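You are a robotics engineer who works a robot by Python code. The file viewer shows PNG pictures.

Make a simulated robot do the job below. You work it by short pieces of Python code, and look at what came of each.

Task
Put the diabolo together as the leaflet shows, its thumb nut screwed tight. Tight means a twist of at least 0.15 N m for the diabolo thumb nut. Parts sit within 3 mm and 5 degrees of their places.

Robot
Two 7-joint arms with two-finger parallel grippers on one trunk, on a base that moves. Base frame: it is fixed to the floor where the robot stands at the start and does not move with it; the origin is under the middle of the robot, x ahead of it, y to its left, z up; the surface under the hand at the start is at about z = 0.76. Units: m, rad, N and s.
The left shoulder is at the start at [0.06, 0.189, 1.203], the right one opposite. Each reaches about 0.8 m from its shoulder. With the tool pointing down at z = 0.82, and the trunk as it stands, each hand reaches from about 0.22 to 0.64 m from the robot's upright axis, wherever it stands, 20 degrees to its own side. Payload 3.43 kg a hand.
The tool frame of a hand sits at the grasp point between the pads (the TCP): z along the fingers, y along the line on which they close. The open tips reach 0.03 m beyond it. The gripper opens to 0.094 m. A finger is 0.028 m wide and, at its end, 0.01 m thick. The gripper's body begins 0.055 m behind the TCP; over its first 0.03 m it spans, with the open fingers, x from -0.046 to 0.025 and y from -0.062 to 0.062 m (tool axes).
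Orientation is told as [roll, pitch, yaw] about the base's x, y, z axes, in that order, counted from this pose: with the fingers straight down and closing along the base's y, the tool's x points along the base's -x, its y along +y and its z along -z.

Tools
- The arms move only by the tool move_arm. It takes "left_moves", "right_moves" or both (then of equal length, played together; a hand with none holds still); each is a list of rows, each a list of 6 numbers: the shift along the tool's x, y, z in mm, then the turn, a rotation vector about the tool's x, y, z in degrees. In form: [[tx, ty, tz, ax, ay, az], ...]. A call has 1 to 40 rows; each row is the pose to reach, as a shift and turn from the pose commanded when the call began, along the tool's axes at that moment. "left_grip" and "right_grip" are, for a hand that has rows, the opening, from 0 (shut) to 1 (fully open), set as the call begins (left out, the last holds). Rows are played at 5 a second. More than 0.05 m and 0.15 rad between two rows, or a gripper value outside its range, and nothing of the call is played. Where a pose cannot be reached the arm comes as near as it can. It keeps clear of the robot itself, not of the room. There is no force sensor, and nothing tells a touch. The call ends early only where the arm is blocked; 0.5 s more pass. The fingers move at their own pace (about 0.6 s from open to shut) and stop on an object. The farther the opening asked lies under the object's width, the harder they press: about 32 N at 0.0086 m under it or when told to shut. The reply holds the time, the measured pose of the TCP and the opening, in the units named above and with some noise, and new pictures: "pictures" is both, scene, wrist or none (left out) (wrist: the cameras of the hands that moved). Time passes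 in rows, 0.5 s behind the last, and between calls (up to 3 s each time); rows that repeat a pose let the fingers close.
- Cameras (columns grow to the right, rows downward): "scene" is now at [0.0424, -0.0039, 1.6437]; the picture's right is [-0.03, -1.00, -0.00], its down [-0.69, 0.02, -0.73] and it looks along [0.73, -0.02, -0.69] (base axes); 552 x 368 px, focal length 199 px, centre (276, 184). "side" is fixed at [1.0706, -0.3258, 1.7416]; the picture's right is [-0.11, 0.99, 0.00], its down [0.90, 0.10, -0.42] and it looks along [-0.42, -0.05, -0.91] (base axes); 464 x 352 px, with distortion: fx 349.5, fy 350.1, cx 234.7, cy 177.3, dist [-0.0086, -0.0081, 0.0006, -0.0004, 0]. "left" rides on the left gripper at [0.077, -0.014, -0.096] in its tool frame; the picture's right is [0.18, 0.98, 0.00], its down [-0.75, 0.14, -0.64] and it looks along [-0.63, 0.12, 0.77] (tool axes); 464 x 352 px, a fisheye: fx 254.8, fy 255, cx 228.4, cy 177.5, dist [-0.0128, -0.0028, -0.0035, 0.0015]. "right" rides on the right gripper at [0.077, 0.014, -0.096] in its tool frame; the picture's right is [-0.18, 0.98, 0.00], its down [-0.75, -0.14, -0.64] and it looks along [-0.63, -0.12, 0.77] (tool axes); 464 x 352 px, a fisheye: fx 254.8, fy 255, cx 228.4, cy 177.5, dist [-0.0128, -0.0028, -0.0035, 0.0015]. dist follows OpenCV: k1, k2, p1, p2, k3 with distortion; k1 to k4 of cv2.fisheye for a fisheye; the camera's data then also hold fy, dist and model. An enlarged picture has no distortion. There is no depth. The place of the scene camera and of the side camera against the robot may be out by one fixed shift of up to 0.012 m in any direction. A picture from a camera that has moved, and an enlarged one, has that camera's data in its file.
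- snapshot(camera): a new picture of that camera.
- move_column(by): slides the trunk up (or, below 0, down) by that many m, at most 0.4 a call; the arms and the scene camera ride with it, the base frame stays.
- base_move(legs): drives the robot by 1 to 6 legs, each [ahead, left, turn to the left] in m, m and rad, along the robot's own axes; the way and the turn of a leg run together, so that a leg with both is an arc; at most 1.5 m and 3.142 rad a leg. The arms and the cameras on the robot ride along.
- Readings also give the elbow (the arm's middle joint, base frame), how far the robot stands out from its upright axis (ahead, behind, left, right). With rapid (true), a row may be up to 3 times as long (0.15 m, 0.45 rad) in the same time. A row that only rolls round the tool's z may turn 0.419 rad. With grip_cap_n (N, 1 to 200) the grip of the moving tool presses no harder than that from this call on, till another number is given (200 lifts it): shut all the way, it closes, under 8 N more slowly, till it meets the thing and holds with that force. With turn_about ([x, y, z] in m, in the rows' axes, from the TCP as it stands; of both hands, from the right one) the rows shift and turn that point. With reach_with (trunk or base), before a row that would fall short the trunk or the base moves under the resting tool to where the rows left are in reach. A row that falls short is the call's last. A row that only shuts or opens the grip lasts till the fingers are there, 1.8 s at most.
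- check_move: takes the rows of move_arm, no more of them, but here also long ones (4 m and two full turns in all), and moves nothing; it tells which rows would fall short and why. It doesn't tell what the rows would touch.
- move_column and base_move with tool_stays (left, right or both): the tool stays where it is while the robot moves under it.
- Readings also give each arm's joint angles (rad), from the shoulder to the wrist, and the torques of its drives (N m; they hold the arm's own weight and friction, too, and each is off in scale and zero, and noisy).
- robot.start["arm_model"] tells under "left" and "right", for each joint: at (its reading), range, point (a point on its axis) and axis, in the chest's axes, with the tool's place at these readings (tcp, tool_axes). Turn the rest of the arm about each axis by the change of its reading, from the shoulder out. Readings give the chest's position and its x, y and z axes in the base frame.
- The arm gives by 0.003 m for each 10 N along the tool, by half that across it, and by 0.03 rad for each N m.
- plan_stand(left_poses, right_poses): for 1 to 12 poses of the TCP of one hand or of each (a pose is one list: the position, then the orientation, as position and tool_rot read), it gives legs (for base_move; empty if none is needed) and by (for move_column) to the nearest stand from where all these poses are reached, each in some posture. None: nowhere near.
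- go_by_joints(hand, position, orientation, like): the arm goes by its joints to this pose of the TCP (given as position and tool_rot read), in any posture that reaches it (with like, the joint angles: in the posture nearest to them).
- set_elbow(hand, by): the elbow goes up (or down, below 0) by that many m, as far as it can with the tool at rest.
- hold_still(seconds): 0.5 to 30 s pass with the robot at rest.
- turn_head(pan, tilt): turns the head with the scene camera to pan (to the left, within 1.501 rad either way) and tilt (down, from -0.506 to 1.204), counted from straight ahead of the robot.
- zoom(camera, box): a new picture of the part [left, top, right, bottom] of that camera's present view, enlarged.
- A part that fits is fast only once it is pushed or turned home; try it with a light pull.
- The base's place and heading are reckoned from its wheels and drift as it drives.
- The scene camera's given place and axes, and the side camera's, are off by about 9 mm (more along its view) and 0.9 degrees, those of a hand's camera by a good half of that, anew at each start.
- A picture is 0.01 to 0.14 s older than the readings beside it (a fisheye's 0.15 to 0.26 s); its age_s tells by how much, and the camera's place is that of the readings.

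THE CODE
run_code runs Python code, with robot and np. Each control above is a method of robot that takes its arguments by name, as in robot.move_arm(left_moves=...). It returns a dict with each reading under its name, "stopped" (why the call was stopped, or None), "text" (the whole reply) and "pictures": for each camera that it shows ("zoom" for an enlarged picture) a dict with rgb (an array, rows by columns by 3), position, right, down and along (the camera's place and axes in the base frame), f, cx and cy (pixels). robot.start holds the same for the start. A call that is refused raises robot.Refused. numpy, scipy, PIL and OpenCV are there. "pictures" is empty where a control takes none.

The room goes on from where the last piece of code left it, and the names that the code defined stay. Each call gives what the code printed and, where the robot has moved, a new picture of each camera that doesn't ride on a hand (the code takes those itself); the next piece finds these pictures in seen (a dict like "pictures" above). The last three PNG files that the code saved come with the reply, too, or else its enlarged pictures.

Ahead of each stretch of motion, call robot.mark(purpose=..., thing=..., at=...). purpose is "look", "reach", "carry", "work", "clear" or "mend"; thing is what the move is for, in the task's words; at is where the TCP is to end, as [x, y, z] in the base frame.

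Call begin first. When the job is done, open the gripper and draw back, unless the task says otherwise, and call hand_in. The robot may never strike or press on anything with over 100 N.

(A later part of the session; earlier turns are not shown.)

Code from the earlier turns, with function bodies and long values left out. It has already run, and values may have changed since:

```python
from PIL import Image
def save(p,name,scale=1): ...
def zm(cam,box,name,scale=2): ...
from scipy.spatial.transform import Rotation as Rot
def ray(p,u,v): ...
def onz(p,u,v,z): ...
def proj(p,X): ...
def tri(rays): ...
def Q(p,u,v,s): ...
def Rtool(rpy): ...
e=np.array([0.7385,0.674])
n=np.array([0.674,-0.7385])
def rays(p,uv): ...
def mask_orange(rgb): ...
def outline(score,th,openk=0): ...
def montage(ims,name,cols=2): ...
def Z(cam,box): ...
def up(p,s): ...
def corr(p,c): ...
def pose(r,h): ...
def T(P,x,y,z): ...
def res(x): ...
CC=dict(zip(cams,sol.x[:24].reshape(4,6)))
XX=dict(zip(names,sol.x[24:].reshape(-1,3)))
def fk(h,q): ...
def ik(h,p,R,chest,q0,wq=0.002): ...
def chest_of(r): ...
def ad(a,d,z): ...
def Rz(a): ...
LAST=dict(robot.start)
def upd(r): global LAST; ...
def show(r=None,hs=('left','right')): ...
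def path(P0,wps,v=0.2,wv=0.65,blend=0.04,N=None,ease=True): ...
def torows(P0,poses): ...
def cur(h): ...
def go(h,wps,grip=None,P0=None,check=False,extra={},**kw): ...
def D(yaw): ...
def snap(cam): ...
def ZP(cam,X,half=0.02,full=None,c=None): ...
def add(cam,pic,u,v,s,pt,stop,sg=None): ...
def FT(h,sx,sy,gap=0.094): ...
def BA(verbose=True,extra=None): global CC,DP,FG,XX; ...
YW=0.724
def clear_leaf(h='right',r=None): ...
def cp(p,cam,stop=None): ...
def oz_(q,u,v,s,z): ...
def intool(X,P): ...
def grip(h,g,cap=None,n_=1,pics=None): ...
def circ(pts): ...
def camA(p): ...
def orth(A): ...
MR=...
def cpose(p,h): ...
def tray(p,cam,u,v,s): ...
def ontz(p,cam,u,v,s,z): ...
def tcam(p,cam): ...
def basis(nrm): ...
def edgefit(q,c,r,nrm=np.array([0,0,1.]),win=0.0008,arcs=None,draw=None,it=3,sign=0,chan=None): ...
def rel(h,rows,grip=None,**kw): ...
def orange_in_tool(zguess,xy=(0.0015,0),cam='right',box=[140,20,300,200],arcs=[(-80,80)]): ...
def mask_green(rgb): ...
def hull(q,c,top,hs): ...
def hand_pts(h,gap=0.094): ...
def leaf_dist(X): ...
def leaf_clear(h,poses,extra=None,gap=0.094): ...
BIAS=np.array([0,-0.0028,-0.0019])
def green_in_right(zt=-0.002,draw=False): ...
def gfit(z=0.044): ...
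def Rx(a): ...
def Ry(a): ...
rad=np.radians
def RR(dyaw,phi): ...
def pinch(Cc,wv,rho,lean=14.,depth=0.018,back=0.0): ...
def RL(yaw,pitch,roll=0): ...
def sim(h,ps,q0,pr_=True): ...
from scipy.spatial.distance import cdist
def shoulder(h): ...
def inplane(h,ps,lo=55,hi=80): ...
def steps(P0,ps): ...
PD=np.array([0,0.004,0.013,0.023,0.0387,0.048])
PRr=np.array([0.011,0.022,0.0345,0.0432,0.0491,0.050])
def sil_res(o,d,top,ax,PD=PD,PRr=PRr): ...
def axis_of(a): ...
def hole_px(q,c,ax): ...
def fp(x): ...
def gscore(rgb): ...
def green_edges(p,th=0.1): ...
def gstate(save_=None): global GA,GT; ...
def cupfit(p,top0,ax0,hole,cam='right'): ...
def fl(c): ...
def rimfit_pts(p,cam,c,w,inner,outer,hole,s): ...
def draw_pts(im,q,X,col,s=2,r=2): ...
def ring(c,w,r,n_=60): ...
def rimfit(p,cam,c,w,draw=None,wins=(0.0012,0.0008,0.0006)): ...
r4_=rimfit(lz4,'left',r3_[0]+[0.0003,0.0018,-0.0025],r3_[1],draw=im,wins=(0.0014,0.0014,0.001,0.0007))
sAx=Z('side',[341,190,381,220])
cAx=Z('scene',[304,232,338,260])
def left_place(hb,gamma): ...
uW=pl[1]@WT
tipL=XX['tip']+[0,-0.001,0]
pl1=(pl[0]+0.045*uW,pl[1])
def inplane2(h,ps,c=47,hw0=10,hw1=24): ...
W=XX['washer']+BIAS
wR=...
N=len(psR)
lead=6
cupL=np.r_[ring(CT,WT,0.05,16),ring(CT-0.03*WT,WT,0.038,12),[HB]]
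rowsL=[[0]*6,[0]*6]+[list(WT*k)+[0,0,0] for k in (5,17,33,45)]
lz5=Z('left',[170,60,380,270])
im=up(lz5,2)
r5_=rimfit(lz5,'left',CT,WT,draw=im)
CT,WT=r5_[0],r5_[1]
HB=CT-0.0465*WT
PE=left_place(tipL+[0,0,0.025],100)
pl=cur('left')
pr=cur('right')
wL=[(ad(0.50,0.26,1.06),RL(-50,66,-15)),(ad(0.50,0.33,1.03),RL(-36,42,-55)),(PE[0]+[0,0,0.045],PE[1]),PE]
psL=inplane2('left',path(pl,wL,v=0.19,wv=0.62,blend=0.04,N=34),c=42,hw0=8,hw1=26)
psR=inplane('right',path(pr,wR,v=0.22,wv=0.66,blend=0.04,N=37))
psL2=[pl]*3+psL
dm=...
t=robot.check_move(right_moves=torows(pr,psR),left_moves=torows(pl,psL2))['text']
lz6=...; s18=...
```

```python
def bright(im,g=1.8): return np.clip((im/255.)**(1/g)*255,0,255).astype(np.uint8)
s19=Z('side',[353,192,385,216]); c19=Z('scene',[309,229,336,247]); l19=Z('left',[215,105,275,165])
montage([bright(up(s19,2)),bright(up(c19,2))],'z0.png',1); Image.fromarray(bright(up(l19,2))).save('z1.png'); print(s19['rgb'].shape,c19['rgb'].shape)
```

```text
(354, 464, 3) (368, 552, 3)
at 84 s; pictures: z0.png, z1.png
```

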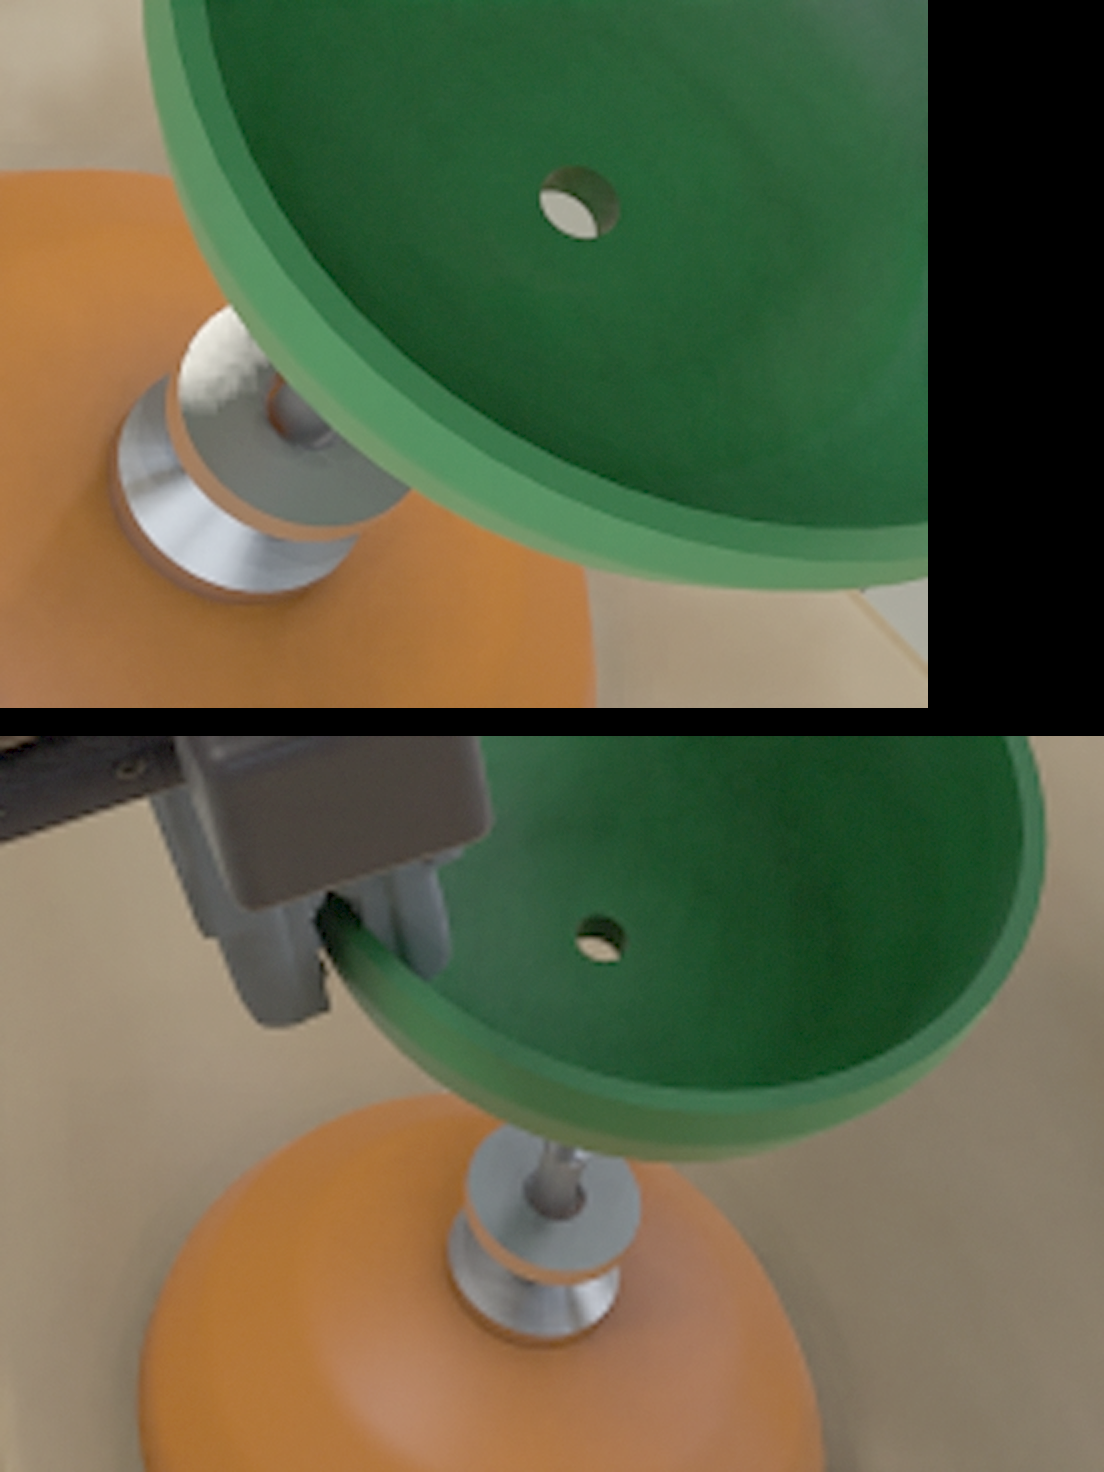

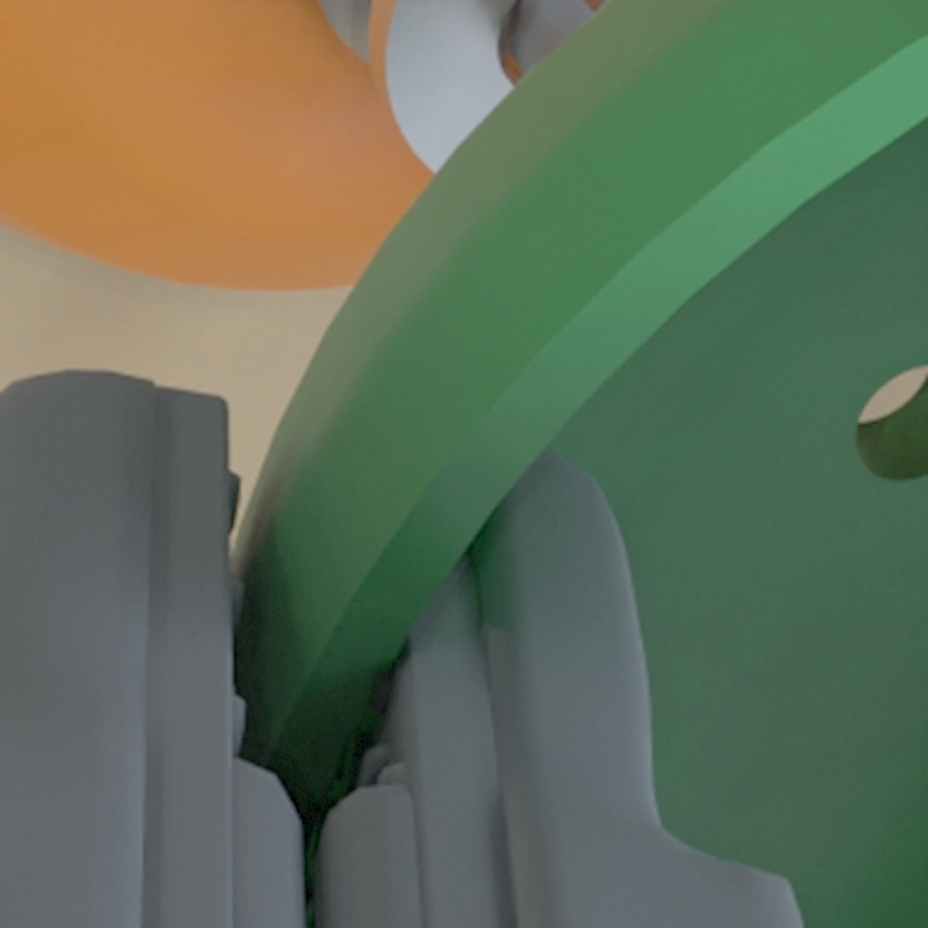

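```python
def aim(q,uv,X):
    """turn a camera slightly so that pixel uv looks at X"""
    o,d=ray(q,*uv); t=(X-o)/np.linalg.norm(X-o); Rk=Rot.from_rotvec(np.cross(d,t)).as_matrix(); q=dict(q)
    for a in('right','down','along'): q[a]=Rk@q[a]
    return q
qS=corr(sAx,CC['side']); qC=corr(cAx,CC['scene'])
tipw,er=tri([Q(qS,451,218,1.5),Q(qC,1084-696,100,1.25)]); print('tip',tipw,er)
TIP=tipw; zsp=TIP[2]-0.0477+0.021
qS=aim(qS,(451/1.5,218/1.5),TIP); qC=aim(qC,((1084-696)/1.25,100/1.25),TIP)
fS=edgefit(qS,np.r_[TIP[:2],zsp],0.012,win=0.001); fC=edgefit(qC,np.r_[TIP[:2],zsp],0.012,win=0.001); print('spool',fS[:4],fC[:4])
SP,er=tri([ray(qS,*proj(qS,fS[0])[0]),ray(qC,*proj(qC,fC[0])[0])]); print('spool top',SP,er,SP-TIP)
def reg(p,cam,uv,s,stop=None):
    q=corr(p,CC[cam]); q=aim(q,(uv[0]/s,uv[1]/s),SP)
    for _ in range(2):
        f=edgefit(q,SP,0.012,win=0.0009); q=aim(q,proj(q,f[0])[0],SP)
    print('  reg',cam,f[1:4]); return q
qs=reg(s19,'side',(307,407),2); qc=reg(c19,'scene',(554,1194-736),2)
Hh,er=tri([Q(qs,580,202,2),Q(qc,602,939-736,2)]); print('hole',Hh,er,'from tip',Hh-TIP)
l20=Z('left',[205,75,285,155]); Image.fromarray(bright(up(l20,2))).save('z0.png')
r6_=rimfit(lz6,'left',CT,WT); print(r6_, 'axis in world',cpose(lz6,'left')[1]@r6_[1])
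qs2=reg(s18,'side',(324,535),2)
im=up(s18,2); draw_pts(im,qs2,ring(Hh+[0,0,0.042],np.array([0,0,1.]),0.047),(255,255,0),r=1); Image.fromarray(im).save('z1.png')
```

```text
tip [0.6986 0.0026 0.8577] [0.00019952058695421384, 0.00019952058695422563]
spool (array([0.699 , 0.0026, 0.831 ]), np.float64(0.011974421249393307), 4.909605493729933e-05, 157) (array([0.6992, 0.0019, 0.831 ]), np.float64(0.011957324597553817), 6.983912874534709e-05, 156)
spool top [0.6991 0.0022 0.8313] [0.00028783675096761706, 0.00028783675096757195] [ 0.0005 -0.0004 -0.0264]
  reg side (np.float64(0.011954857811595008), 5.4657929297542864e-05, 112)
  reg scene (np.float64(0.01193906367924234), 6.368618869889826e-05, 131)
hole [0.7007 0.007  0.8901] [7.430568039567389e-05, 7.430568039562726e-05] from tip [0.0021 0.0044 0.0324]
(array([0.0006, 0.0471, 0.0237]), array([ 0.0088,  0.2507, -0.968 ]), np.float64(0.0773590021661205), 178) axis in world [-0.0075  0.0026  1.    ]
  reg side (np.float64(0.011263443485843062), 7.839906855197546e-05, 64)
at 84 s; pictures: z0.png, z1.png
```

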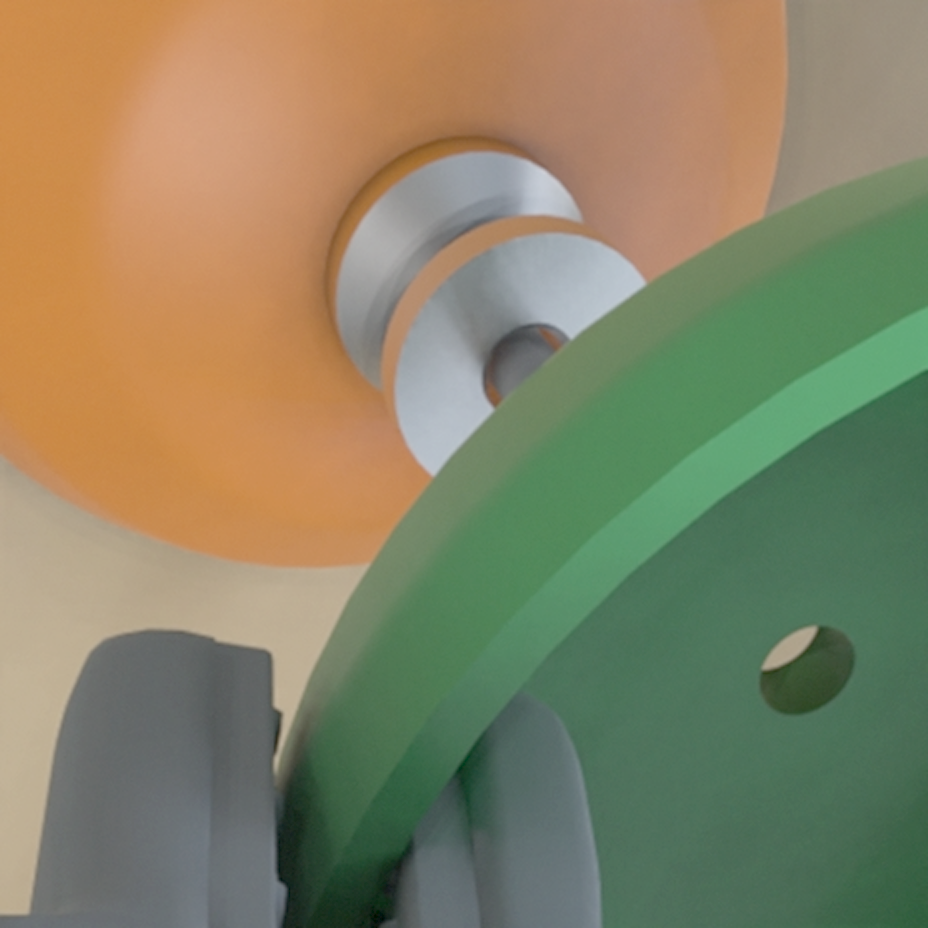

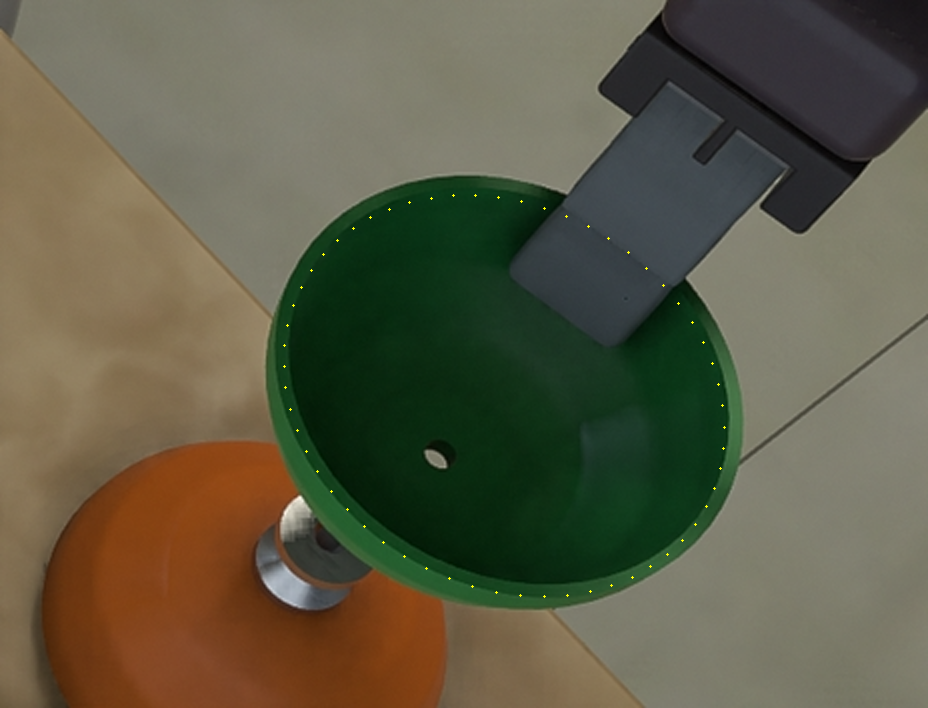

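```python
def wrel(h,dWs,grip=None,**kw):
    R=cur(h)[1]; return rel(h,[list(R.T@np.array(d,float))+[0,0,0] for d in dWs],grip=grip,**kw)
wrel('left',[(-1.4,-3,-7),(-2.1,-4.4,-17),(-2.1,-4.4,-24.5)]); show(hs=['left'])
s20=Z('side',[353,192,385,216]); c20=Z('scene',[309,231,336,249]); l21=Z('left',[205,75,285,155])
montage([bright(up(s20,2)),bright(up(c20,2))],'z0.png',1); Image.fromarray(bright(up(l21,2))).save('z1.png')
```

```text
t 84.6 stopped None base [0.165, -0.1499, 0.721] chest z 1.204
  left [0.6567 0.0296 0.9149] ad [0.5049 0.4208] rot [0.262, 0.011, -2.238] w 0.0053 
     q [-0.658, 1.031, 0.476, 0.759, 0.265, 0.686, -2.494] tq [-0.09, -18.55, -6.26, -5.22, 0.15, -0.34, 0.1]
at 85 s; pictures: scene, side, z0.png, z1.png
```

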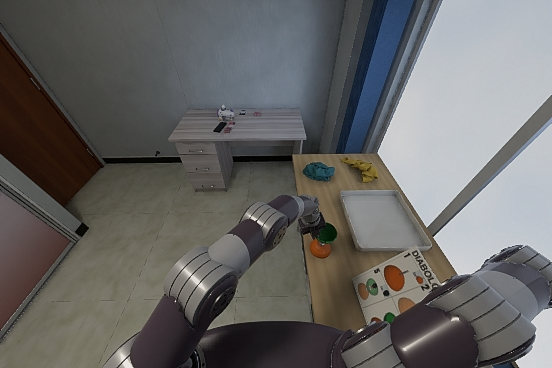

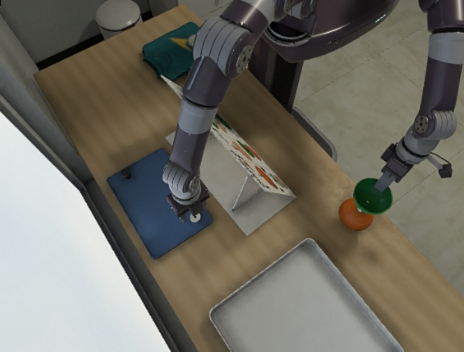

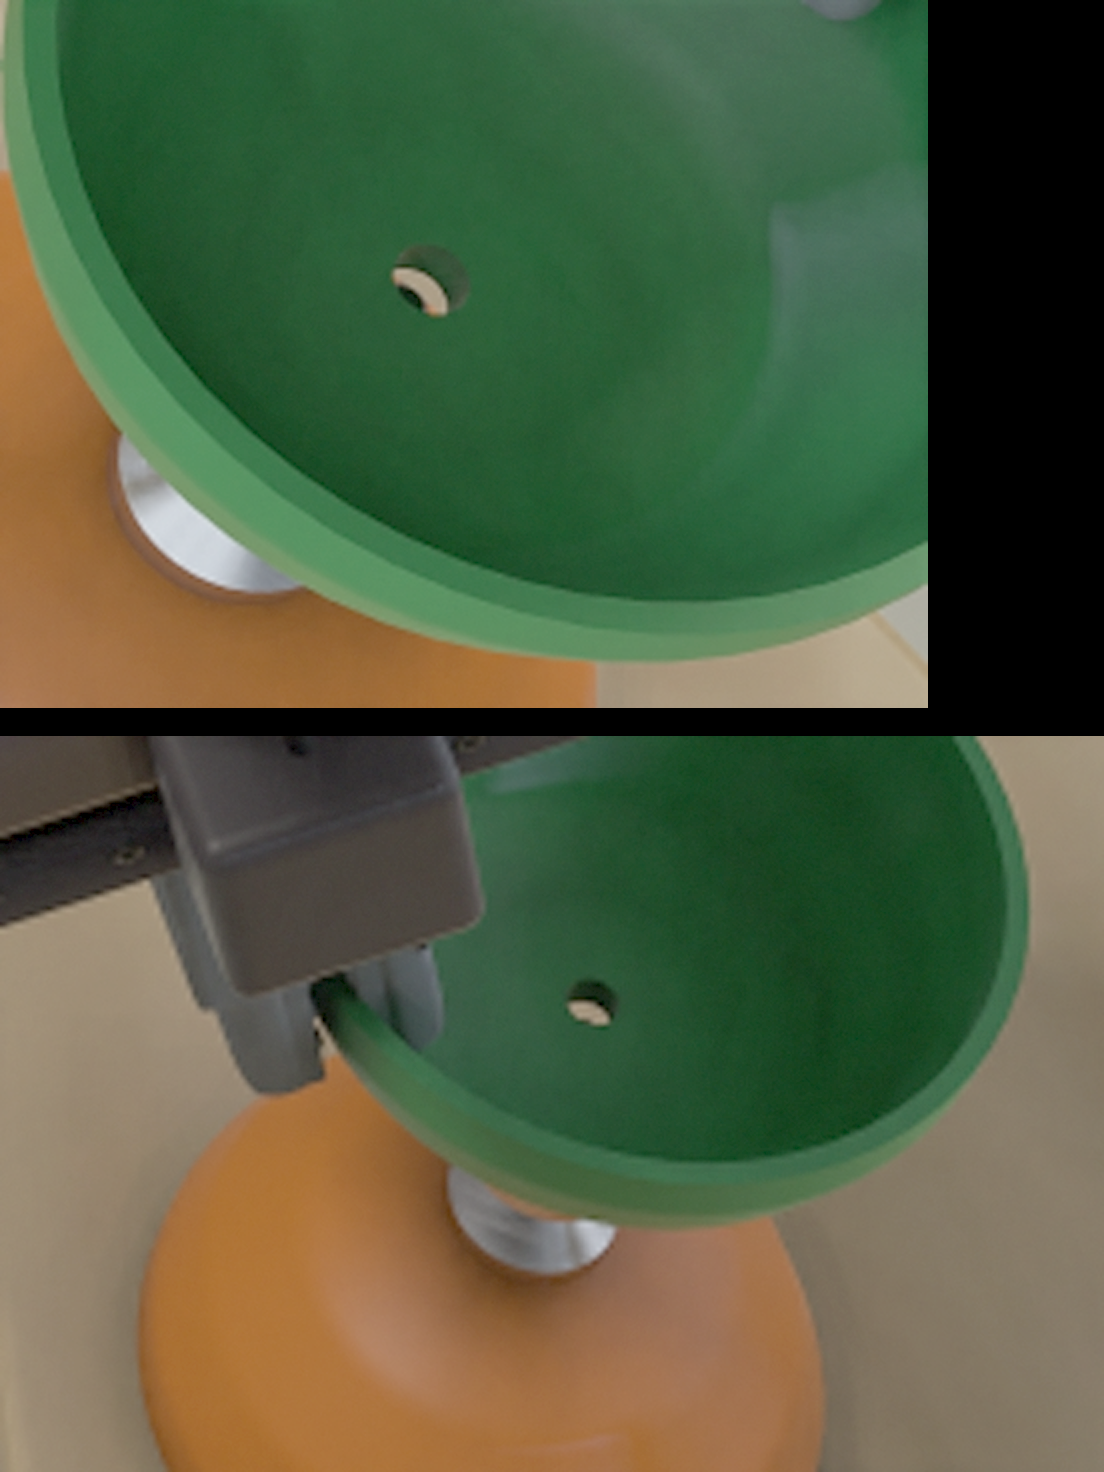

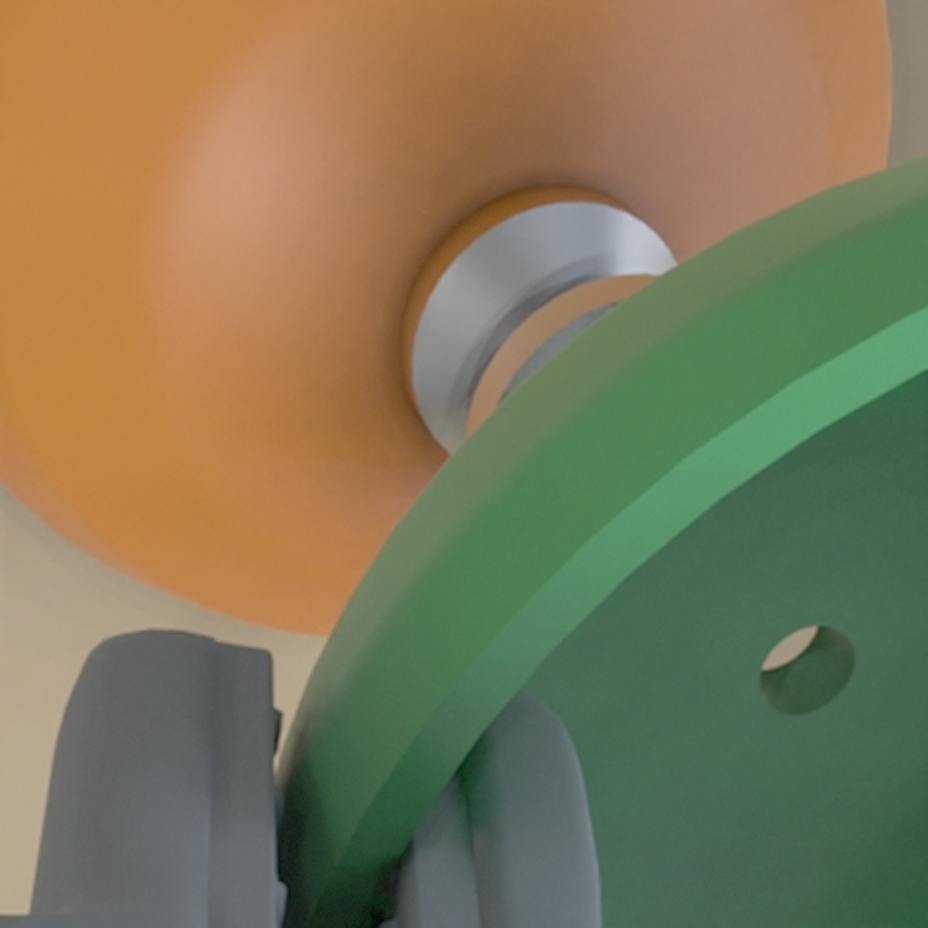

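```python
def samecam(q,p):
    q=dict(q); q.update(rgb=p['rgb'],f=p['f'],cx=p['cx'],cy=p['cy']); return q
qs20=samecam(qs,s20); qc20=samecam(qc,c20)
LF=SP-[0,0,0.0175]
for q0,q1,arc in ((qs,qs20,[(-110,20)]),(qc,qc20,[(140,270)])):
    a=edgefit(q0,LF,0.012,win=0.0008,arcs=arc); b=edgefit(q1,LF,0.012,win=0.0008,arcs=arc); print(a[:4],b[:4], 'shift of edge',np.mean([onz(q1,*x,LF[2]) for x in b[4]],0)-np.mean([onz(q0,*x,LF[2]) for x in a[4]],0))
Hh,er=tri([Q(qs20,430.5,281,2),Q(qc20,592.5,1003-736,2)]); print('hole',Hh,er,'from tip',Hh-TIP)
print(proj(qs20,TIP)*2)
```

```text
(array([0.6994, 0.0021, 0.8138]), np.float64(0.01203036704909932), 4.3684026297637594e-05, 65) (array([0.6994, 0.0021, 0.8138]), np.float64(0.012047178306811103), 4.246444553906355e-05, 63) shift of edge [0.0003 0.0001 0.    ]
(array([0.6989, 0.002 , 0.8138]), np.float64(0.012008616492000457), 5.4350285107247794e-05, 61) (array([0.6988, 0.002 , 0.8138]), np.float64(0.012000952942580585), 5.6258446707514175e-05, 58) shift of edge [ 0.      0.0002 -0.    ]
hole [0.6989 0.0025 0.8647] [3.598213954960692e-05, 3.5982139549577496e-05] from tip [ 0.0003 -0.0001  0.007 ]
[[404.0557 304.7286]]
at 85 s; pictures: none, as the robot has not moved
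```

```python
wrel('left',[(-0.2,0,-2),(-0.2,0,-5),(-0.2,0,-8),(-0.2,0,-11)]); show(hs=['left'])
s21=Z('side',[353,192,385,216]); l22=Z('left',[205,75,285,155]); montage([bright(up(s21,1.5)),bright(up(l22,1.5))],'z0.png')
```

```text
t 85.7 stopped None base [0.165, -0.1499, 0.721] chest z 1.204
  left [0.6577 0.0302 0.9033] ad [0.5061 0.421 ] rot [0.26, 0.011, -2.238] w 0.0053 
     q [-0.658, 1.059, 0.475, 0.744, 0.269, 0.677, -2.499] tq [0.23, -18.57, -6.59, -5.06, 0.16, -0.39, 0.1]
at 86 s; pictures: scene, side, z0.png
```

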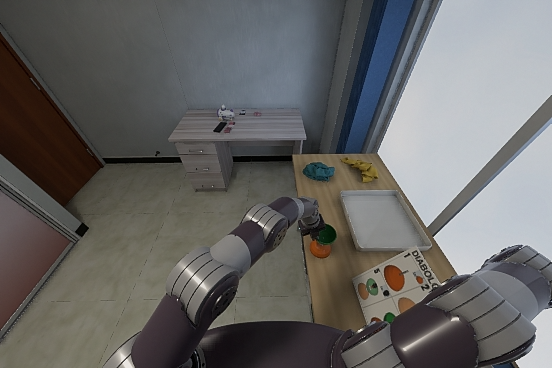

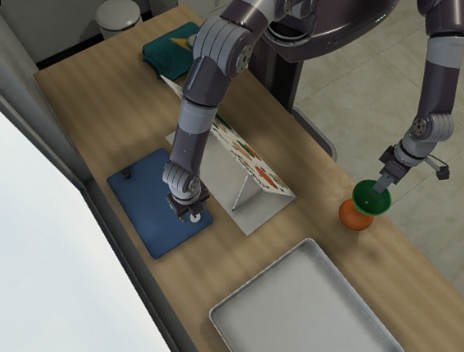

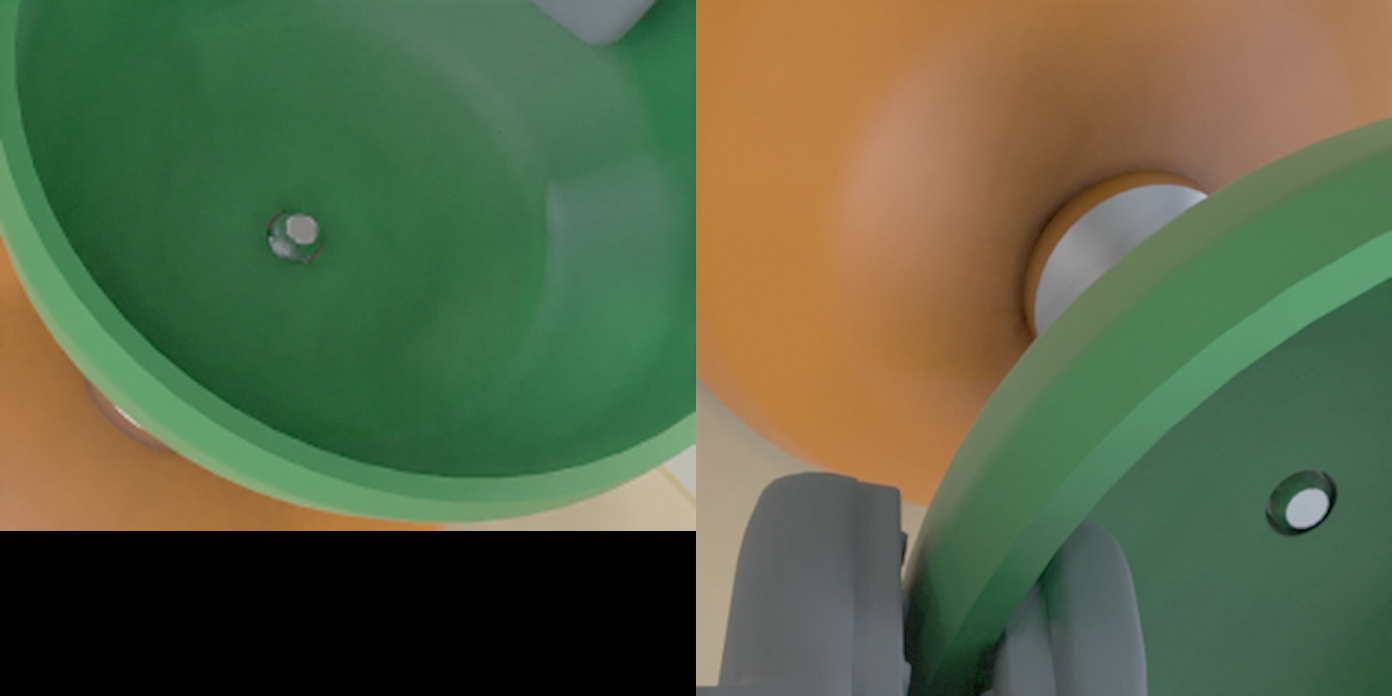

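```python
wrel('left',[(0,0,-4),(0,0,-10),(0,0,-16),(0,0,-19.3)]); show(hs=['left'])
s22=Z('side',[353,192,385,216]); c22=Z('scene',[309,231,336,249]); l23=Z('left',[170,60,380,270])
montage([bright(up(s22,2)),bright(up(c22,2))],'z0.png',1)
im=up(l23,2); print(rimfit(l23,'left',CT,WT,draw=im)); Image.fromarray(im).save('z1.png')
```

```text
t 87.0 stopped None base [0.165, -0.1499, 0.723] chest z 1.2032
  left [0.6574 0.0297 0.8866] ad [0.5055 0.4212] rot [0.268, 0.011, -2.239] w 0.0053 
     q [-0.658, 1.107, 0.471, 0.717, 0.279, 0.656, -2.513] tq [0.28, -14.93, -5.68, -4.68, -0.02, -0.26, 0.05]
(array([0.0006, 0.047 , 0.0231]), array([ 0.0109,  0.2437, -0.9698]), np.float64(0.059170015691552974), 240)
at 87 s; pictures: scene, side, z0.png, z1.png
```

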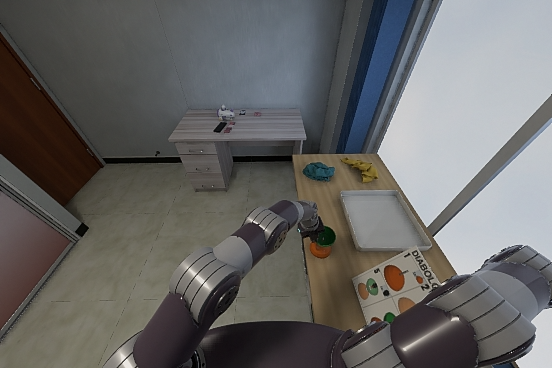

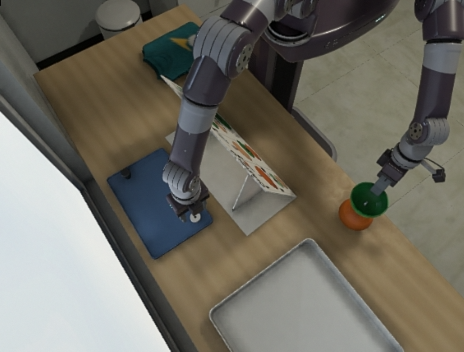

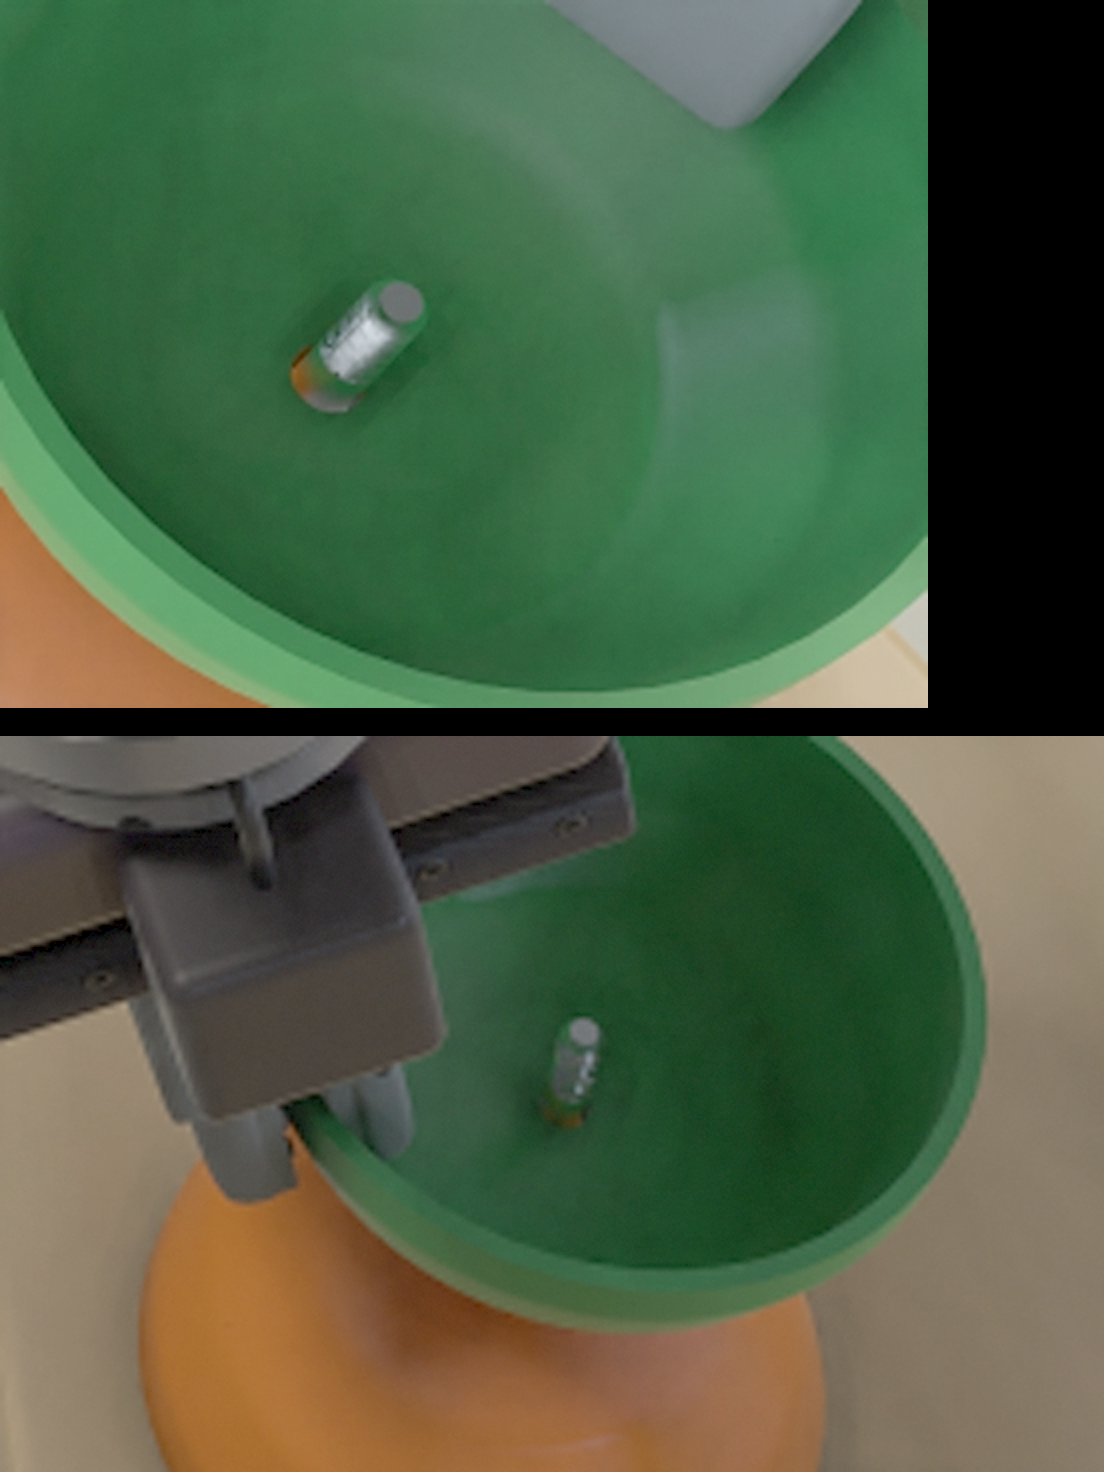

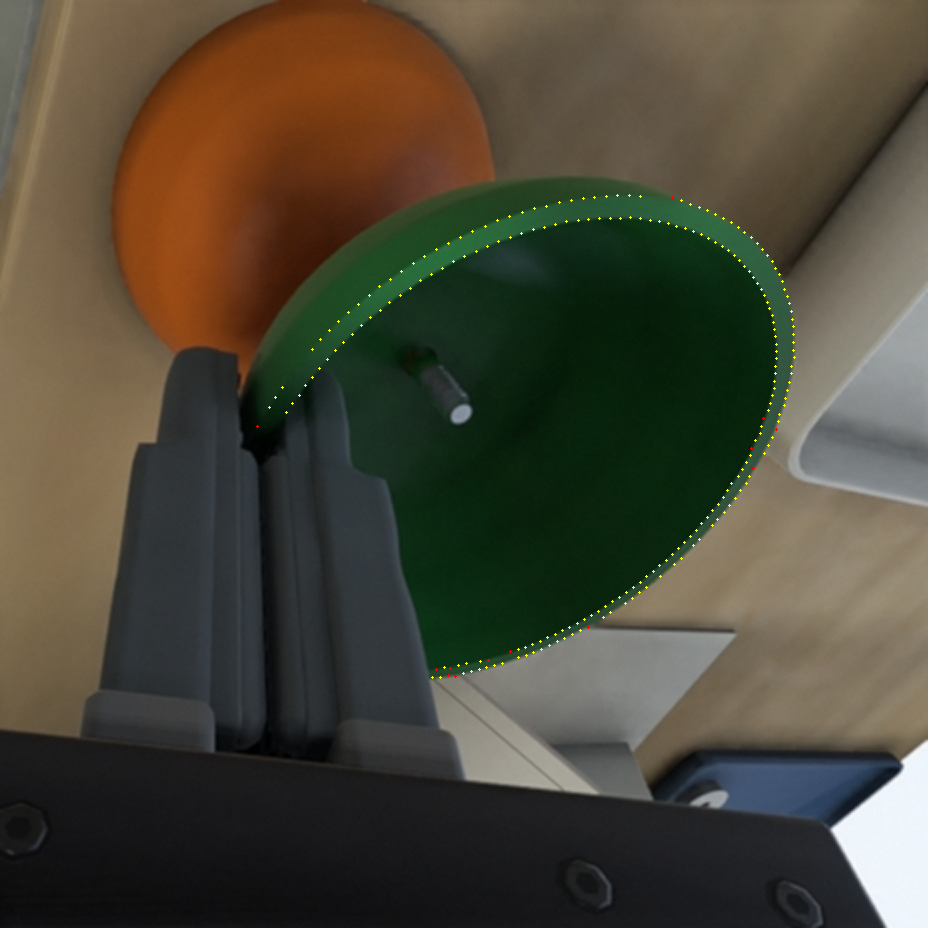

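```python
Hh,er=tri([Q(samecam(qs,s22),332,376,2),Q(samecam(qc,c22),567,1104-736,2)]); T2,er2=tri([Q(samecam(qs,s22),402,302,2),Q(samecam(qc,c22),585,1032-736,2)])
print('hole',Hh,er,'tip',T2,er2,'hole above spool',Hh[2]-SP[2])
# the left arm's reading against the cameras' frame
pl=cur('left'); BL_=pl[0]+pl[1]@(np.array([0.0006,0.047,0.0231])-0.042*np.array([0.0109,0.2437,-0.9698]))-Hh; print('left bias',BL_)
ZT=T2[2]-0.0477-0.0465; print('table',ZT)
def hold_pose(az,eps,past=0.008,h=0.018,back=0.0,O=None):
    O=np.r_[T2[:2],ZT]+BL_ if O is None else O
    f=Rz(YW+rad(az))@[1,0,0]; E=rad(eps); z=f*np.cos(E)-np.array([0,0,np.sin(E)]); x=f*np.sin(E)+np.array([0,0,np.cos(E)]); y=np.cross(z,x)
    corner=O+[0,0,h]+z*past; return corner+0.014*x-(0.03+back)*z,np.array([x,y,z]).T
ch=chest_of(LAST)
for az in (-60,-70,-80):
  for eps in (15,20):
    P=hold_pose(az,eps); q,er=ik('left',*P,ch,np.array([-0.6,1.0,0.7,1.0,-0.6,-0.9,-2.7])); H=P[0]+hand_pts('left')@P[1].T-BL_
    print(az,eps,np.round(q,2),round(er,4),'lowest',round(H[:,2].min()-ZT,4),'its d',round(H[np.argmin(H[:,2]),:2]@n,3))
```

```text
hole [0.6988 0.0017 0.8394] [0.00021566991825108054, 0.0002156699182510915] tip [0.6985 0.0021 0.8581] [3.6798899835181894e-05, 3.6798899835186515e-05] hole above spool 0.00814005691681019
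left bias [ 0.0001 -0.0039 -0.0046]
table 0.7639184300773108
-60 15 [-0.63  1.6   0.53  0.63 -0.5  -0.96 -2.95] 0.0 lowest 0.007 its d 0.363
-60 20 [-0.63  1.52  0.55  0.68 -0.52 -0.87 -2.94] 0.0 lowest 0.0143 its d 0.362
-70 15 [-0.55  1.69  0.41  0.58 -0.82 -0.97 -2.8 ] 0.0 lowest 0.007 its d 0.368
-70 20 [-0.56  1.6   0.44  0.63 -0.85 -0.88 -2.78] 0.0 lowest 0.0143 its d 0.368
-80 15 [-0.49  1.85  0.2   0.5  -1.14 -0.99 -2.59] 0.0001 lowest 0.007 its d 0.377
-80 20 [-0.5   1.75  0.26  0.56 -1.17 -0.92 -2.58] 0.0001 lowest 0.0143 its d 0.376
at 87 s; pictures: none, as the robot has not moved
```

```python
rw=Z('right',[190,70,270,150]); q=tcam(rw,'right'); Pr=cpose(rw,'right'); wt=intool(XX['washer'],Pr); axv=Pr[1].T@[0,0,-1.]
c,r,rms,n_,_=edgefit(q,wt,0.015,nrm=axv,win=0.003); c,r,rms,n_,_=edgefit(q,c,r,nrm=axv,win=0.001); print(wt,c,r,rms,n_)
wtop=q['position']+(c-q['position'])*0.015/r; print('washer top in tool',wtop,axv); save(rw,'z0.png',1.5)
def green_dist(X,base):
    """distance of points to the upright green cup (solid), base = its lowest point"""
    X=np.atleast_2d(X)-base; rho=np.hypot(X[:,0],X[:,1]); s=np.linspace(0,0.0495,40); r=np.interp(s,PD,PRr)
    d=np.hypot(np.maximum(rho[:,None]-r,0),X[:,2:3]-s); return d.min()
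GB=np.r_[T2[:2],SP[2]]
def dense_hand(h,gap):
    s=1 if h=='right' else -1; P=[]; g=np.linspace
    for sg in(-1,1):
        P+=[[x,sg*(gap/2+t),z] for x in g(-.014,.014,5) for z in g(-.055,.03,12) for t in (0,.010 if z>0.01 else .016)]
    P+=[[x,y,z] for x in g(-.025,.025,5) for y in g(-.062,.062,15) for z in(-.055,-.08,-.105)]
    P+=[[-.046,y,z] for y in(-.018,0,.018) for z in(-.055,-.095)]
    cc=np.array([.094,s*.019,-.111]); P+=[list(cc+MR[h]@np.array([a,b,c_])*0.016) for a in(-1,0,1) for b in(-1,0,1) for c_ in(-1,0,1)]
    P+=[[.04*np.cos(t),.04*np.sin(t),z] for t in g(0,6.28,13) for z in(-.12,-.16,-.2)]
    return np.array(P)
for eps in (15,17.5,20):
    P=hold_pose(-70,eps); H=P[0]+dense_hand('left',0.094)@P[1].T-BL_
    out=[]
    for ztip in (0.8394+0.009,0.8394+0.008+0.014):
        out.append(min(cdist(H,np.r_[T2[:2],ztip+0.03]+dense_hand('right',0.035)@D(a).T).min() for a in np.linspace(0,6.28,36)))
    print(eps,'to green',round(green_dist(H,GB),4),'to right hand (any yaw), washer/nut',np.round(out,4),'lowest',H[:,2].min()-ZT)
PHpre=hold_pose(-70,17.5,back=0.06); pl=cur('left')
wL=[(pl[0]-0.05*pl[1][:,2],pl[1]),(ad(0.455,0.335,0.925),RL(-39,40,-150)),(hold_pose(-70,17.5,back=0.10)[0]+[0,0,0.01],RL(-58,66,-172)),PHpre]
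psL=inplane2('left',path(pl,wL,v=0.16,wv=0.55,blend=0.03),c=36,hw0=8,hw1=20); print(len(psL),steps(pl,psL))
o2=sim('left',psL,LAST['left_joint angles']); print(np.round([green_dist(p+dense_hand('left',0.028)@R.T-BL_,GB) for p,R in psL],3))
print(robot.check_move(left_moves=torows(pl,psL))['text'])
```

```text
[0.0008 0.0048 0.0807] [0.0007 0.0037 0.0807] 0.014923552651985516 2.7503775845291608e-05 175
washer top in tool [0.0003 0.0036 0.0817] [-0.0019  0.007   1.    ]
15 to green 0.0256 to right hand (any yaw), washer/nut [0.0175 0.0244] lowest 0.007019440031643898
17.5 to green 0.022 to right hand (any yaw), washer/nut [0.0116 0.0169] lowest 0.010635404137885773
20 to green 0.0184 to right hand (any yaw), washer/nut [0.0078 0.0096] lowest 0.014265387170927402
20 (np.float64(0.022153742580286816), 0.12405467537425875)
[[-0.65  1.09  0.47  0.72  0.28  0.67 -2.51  0.  ]
 [-0.65  0.88  0.57  0.88  0.27  0.58 -2.55  0.  ]
 [-0.67  0.67  0.76  1.09  0.16  0.23 -2.56  0.  ]
 [-0.67  0.53  0.9   1.27 -0.01 -0.11 -2.52  0.  ]
 [-0.66  0.47  1.03  1.34 -0.   -0.42 -2.66  0.  ]
 [-0.64  0.57  1.09  1.26 -0.09 -0.63 -2.75  0.  ]
 [-0.57  0.73  1.09  1.13 -0.34 -0.81 -2.76  0.  ]
 [-0.52  0.92  1.07  0.98 -0.49 -0.94 -2.85  0.  ]
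 [-0.48  1.13  0.97  0.82 -0.67 -1.01 -2.9   0.  ]
 [-0.46  1.32  0.83  0.67 -0.84 -1.03 -2.88  0.  ]]
[0.    0.014 0.029 0.033 0.037 0.044 0.054 0.064 0.067 0.059 0.05  0.043
 0.037 0.034 0.032 0.031 0.027 0.023 0.022 0.022]
every row is in reach
at 87 s; pictures: scene, side, z0.png
```

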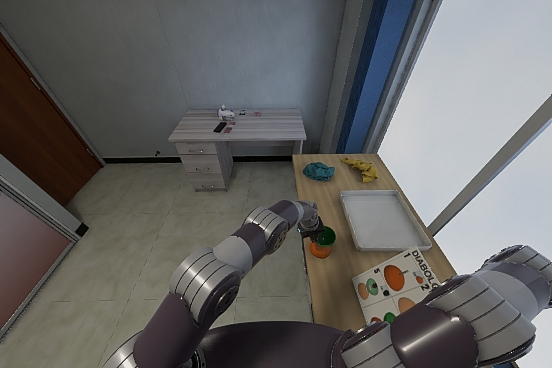

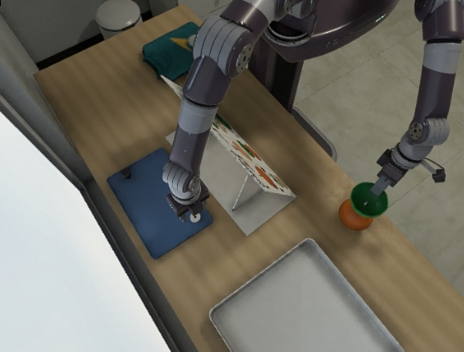

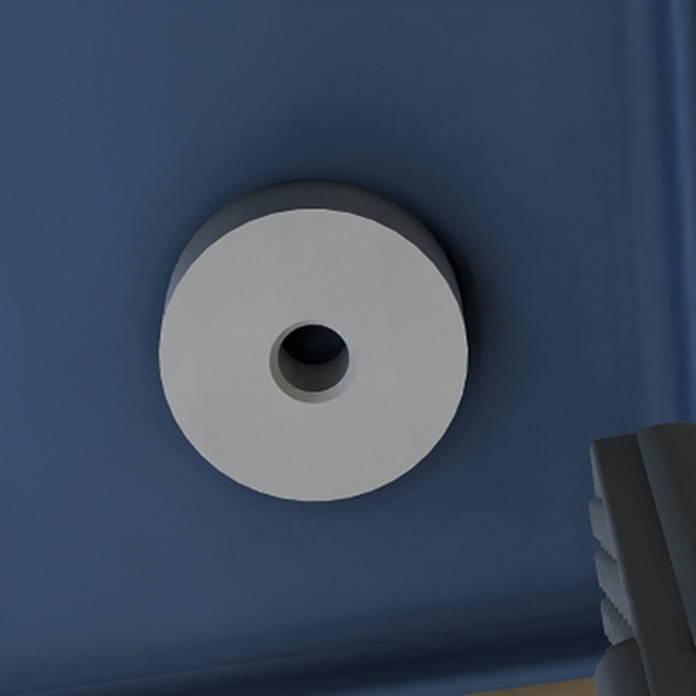

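```python
PHpre=hold_pose(-70,15,back=0.06)
wL=[(pl[0]-0.05*pl[1][:,2],pl[1]),(ad(0.455,0.335,0.925),RL(-39,40,-150)),(hold_pose(-70,15,back=0.10)[0]+[0,0,0.01],RL(-60,68,-170)),PHpre]
psL=inplane2('left',path(pl,wL,v=0.16,wv=0.55,blend=0.03),c=36,hw0=8,hw1=20)
rowsL=[[0.]*6]*2+torows(pl,psL); N=len(rowsL)
I=(np.zeros(3),np.eye(3)); tR=Rot.from_rotvec([-0.007,-0.002,0]).as_matrix()
rR=torows(I,path(I,[(np.array([0.0003,0.0036,0.02]),tR),(np.array([0.0002,0.0037,0.0572]),tR)],v=0.05,blend=0.01)); rowsR=[[0.]*6]*(N-len(rR))+rR
t=robot.check_move(left_moves=rowsL,right_moves=rowsR)['text']; print(t,N,steps(pl,psL))
robot.mark(purpose='clear',thing='green cup',at=list(map(float,PHpre[0])))
if t.startswith('every row'):
    upd(robot.move_arm(left_moves=rowsL,right_moves=rowsR,left_grip=0.3,right_grip=0.44)); show()
    rw2=Z('right',[175,95,275,195]); l24=Z('left',[130,30,340,240]); montage([up(rw2,1.5),up(l24,1.5)],'z0.png')
    s23=Z('side',[335,170,415,230]); save(s23,'z1.png',2)
    q=tcam(rw2,'right'); c,r,rms,n_,_=edgefit(q,np.array([0,0,0.0245]),0.015,win=0.003); c,r,rms,n_,_=edgefit(q,c,r,win=0.001); print(c,r,rms,n_,q['position']+(c-q['position'])*0.015/r)
```

```text
every row is in reach 22 (np.float64(0.022292644349743), 0.12228481174894372)
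t 93.4 stopped None base [0.165, -0.1499, 0.721] chest z 1.2
  left [0.6315 0.0334 0.811 ] ad [0.4889 0.401 ] rot [-0.009, 1.296, 2.635] w 0.0281 
     q [-0.456, 1.337, 1.025, 0.363, -0.902, -1.016, -2.808] tq [-0.11, -14.72, -3.64, -3.79, 0.4, -0.84, 0.13]
  right [ 0.7558 -0.4662  0.7938] ad [0.2439 0.8537] rot [0.001, 0.0, 0.728] w 0.0427 
     q [1.19, 1.204, 0.382, 1.045, 0.002, 0.51, -1.194] tq [0.19, -25.38, -5.68, -1.88, 0.01, -0.09, -0.06]
[-0.0011 -0.0006  0.0245] 0.015213993562146224 3.4633192143503235e-05 180 [ 0.0001 -0.0003  0.0227]
at 93 s; pictures: scene, side, z0.png, z1.png
```

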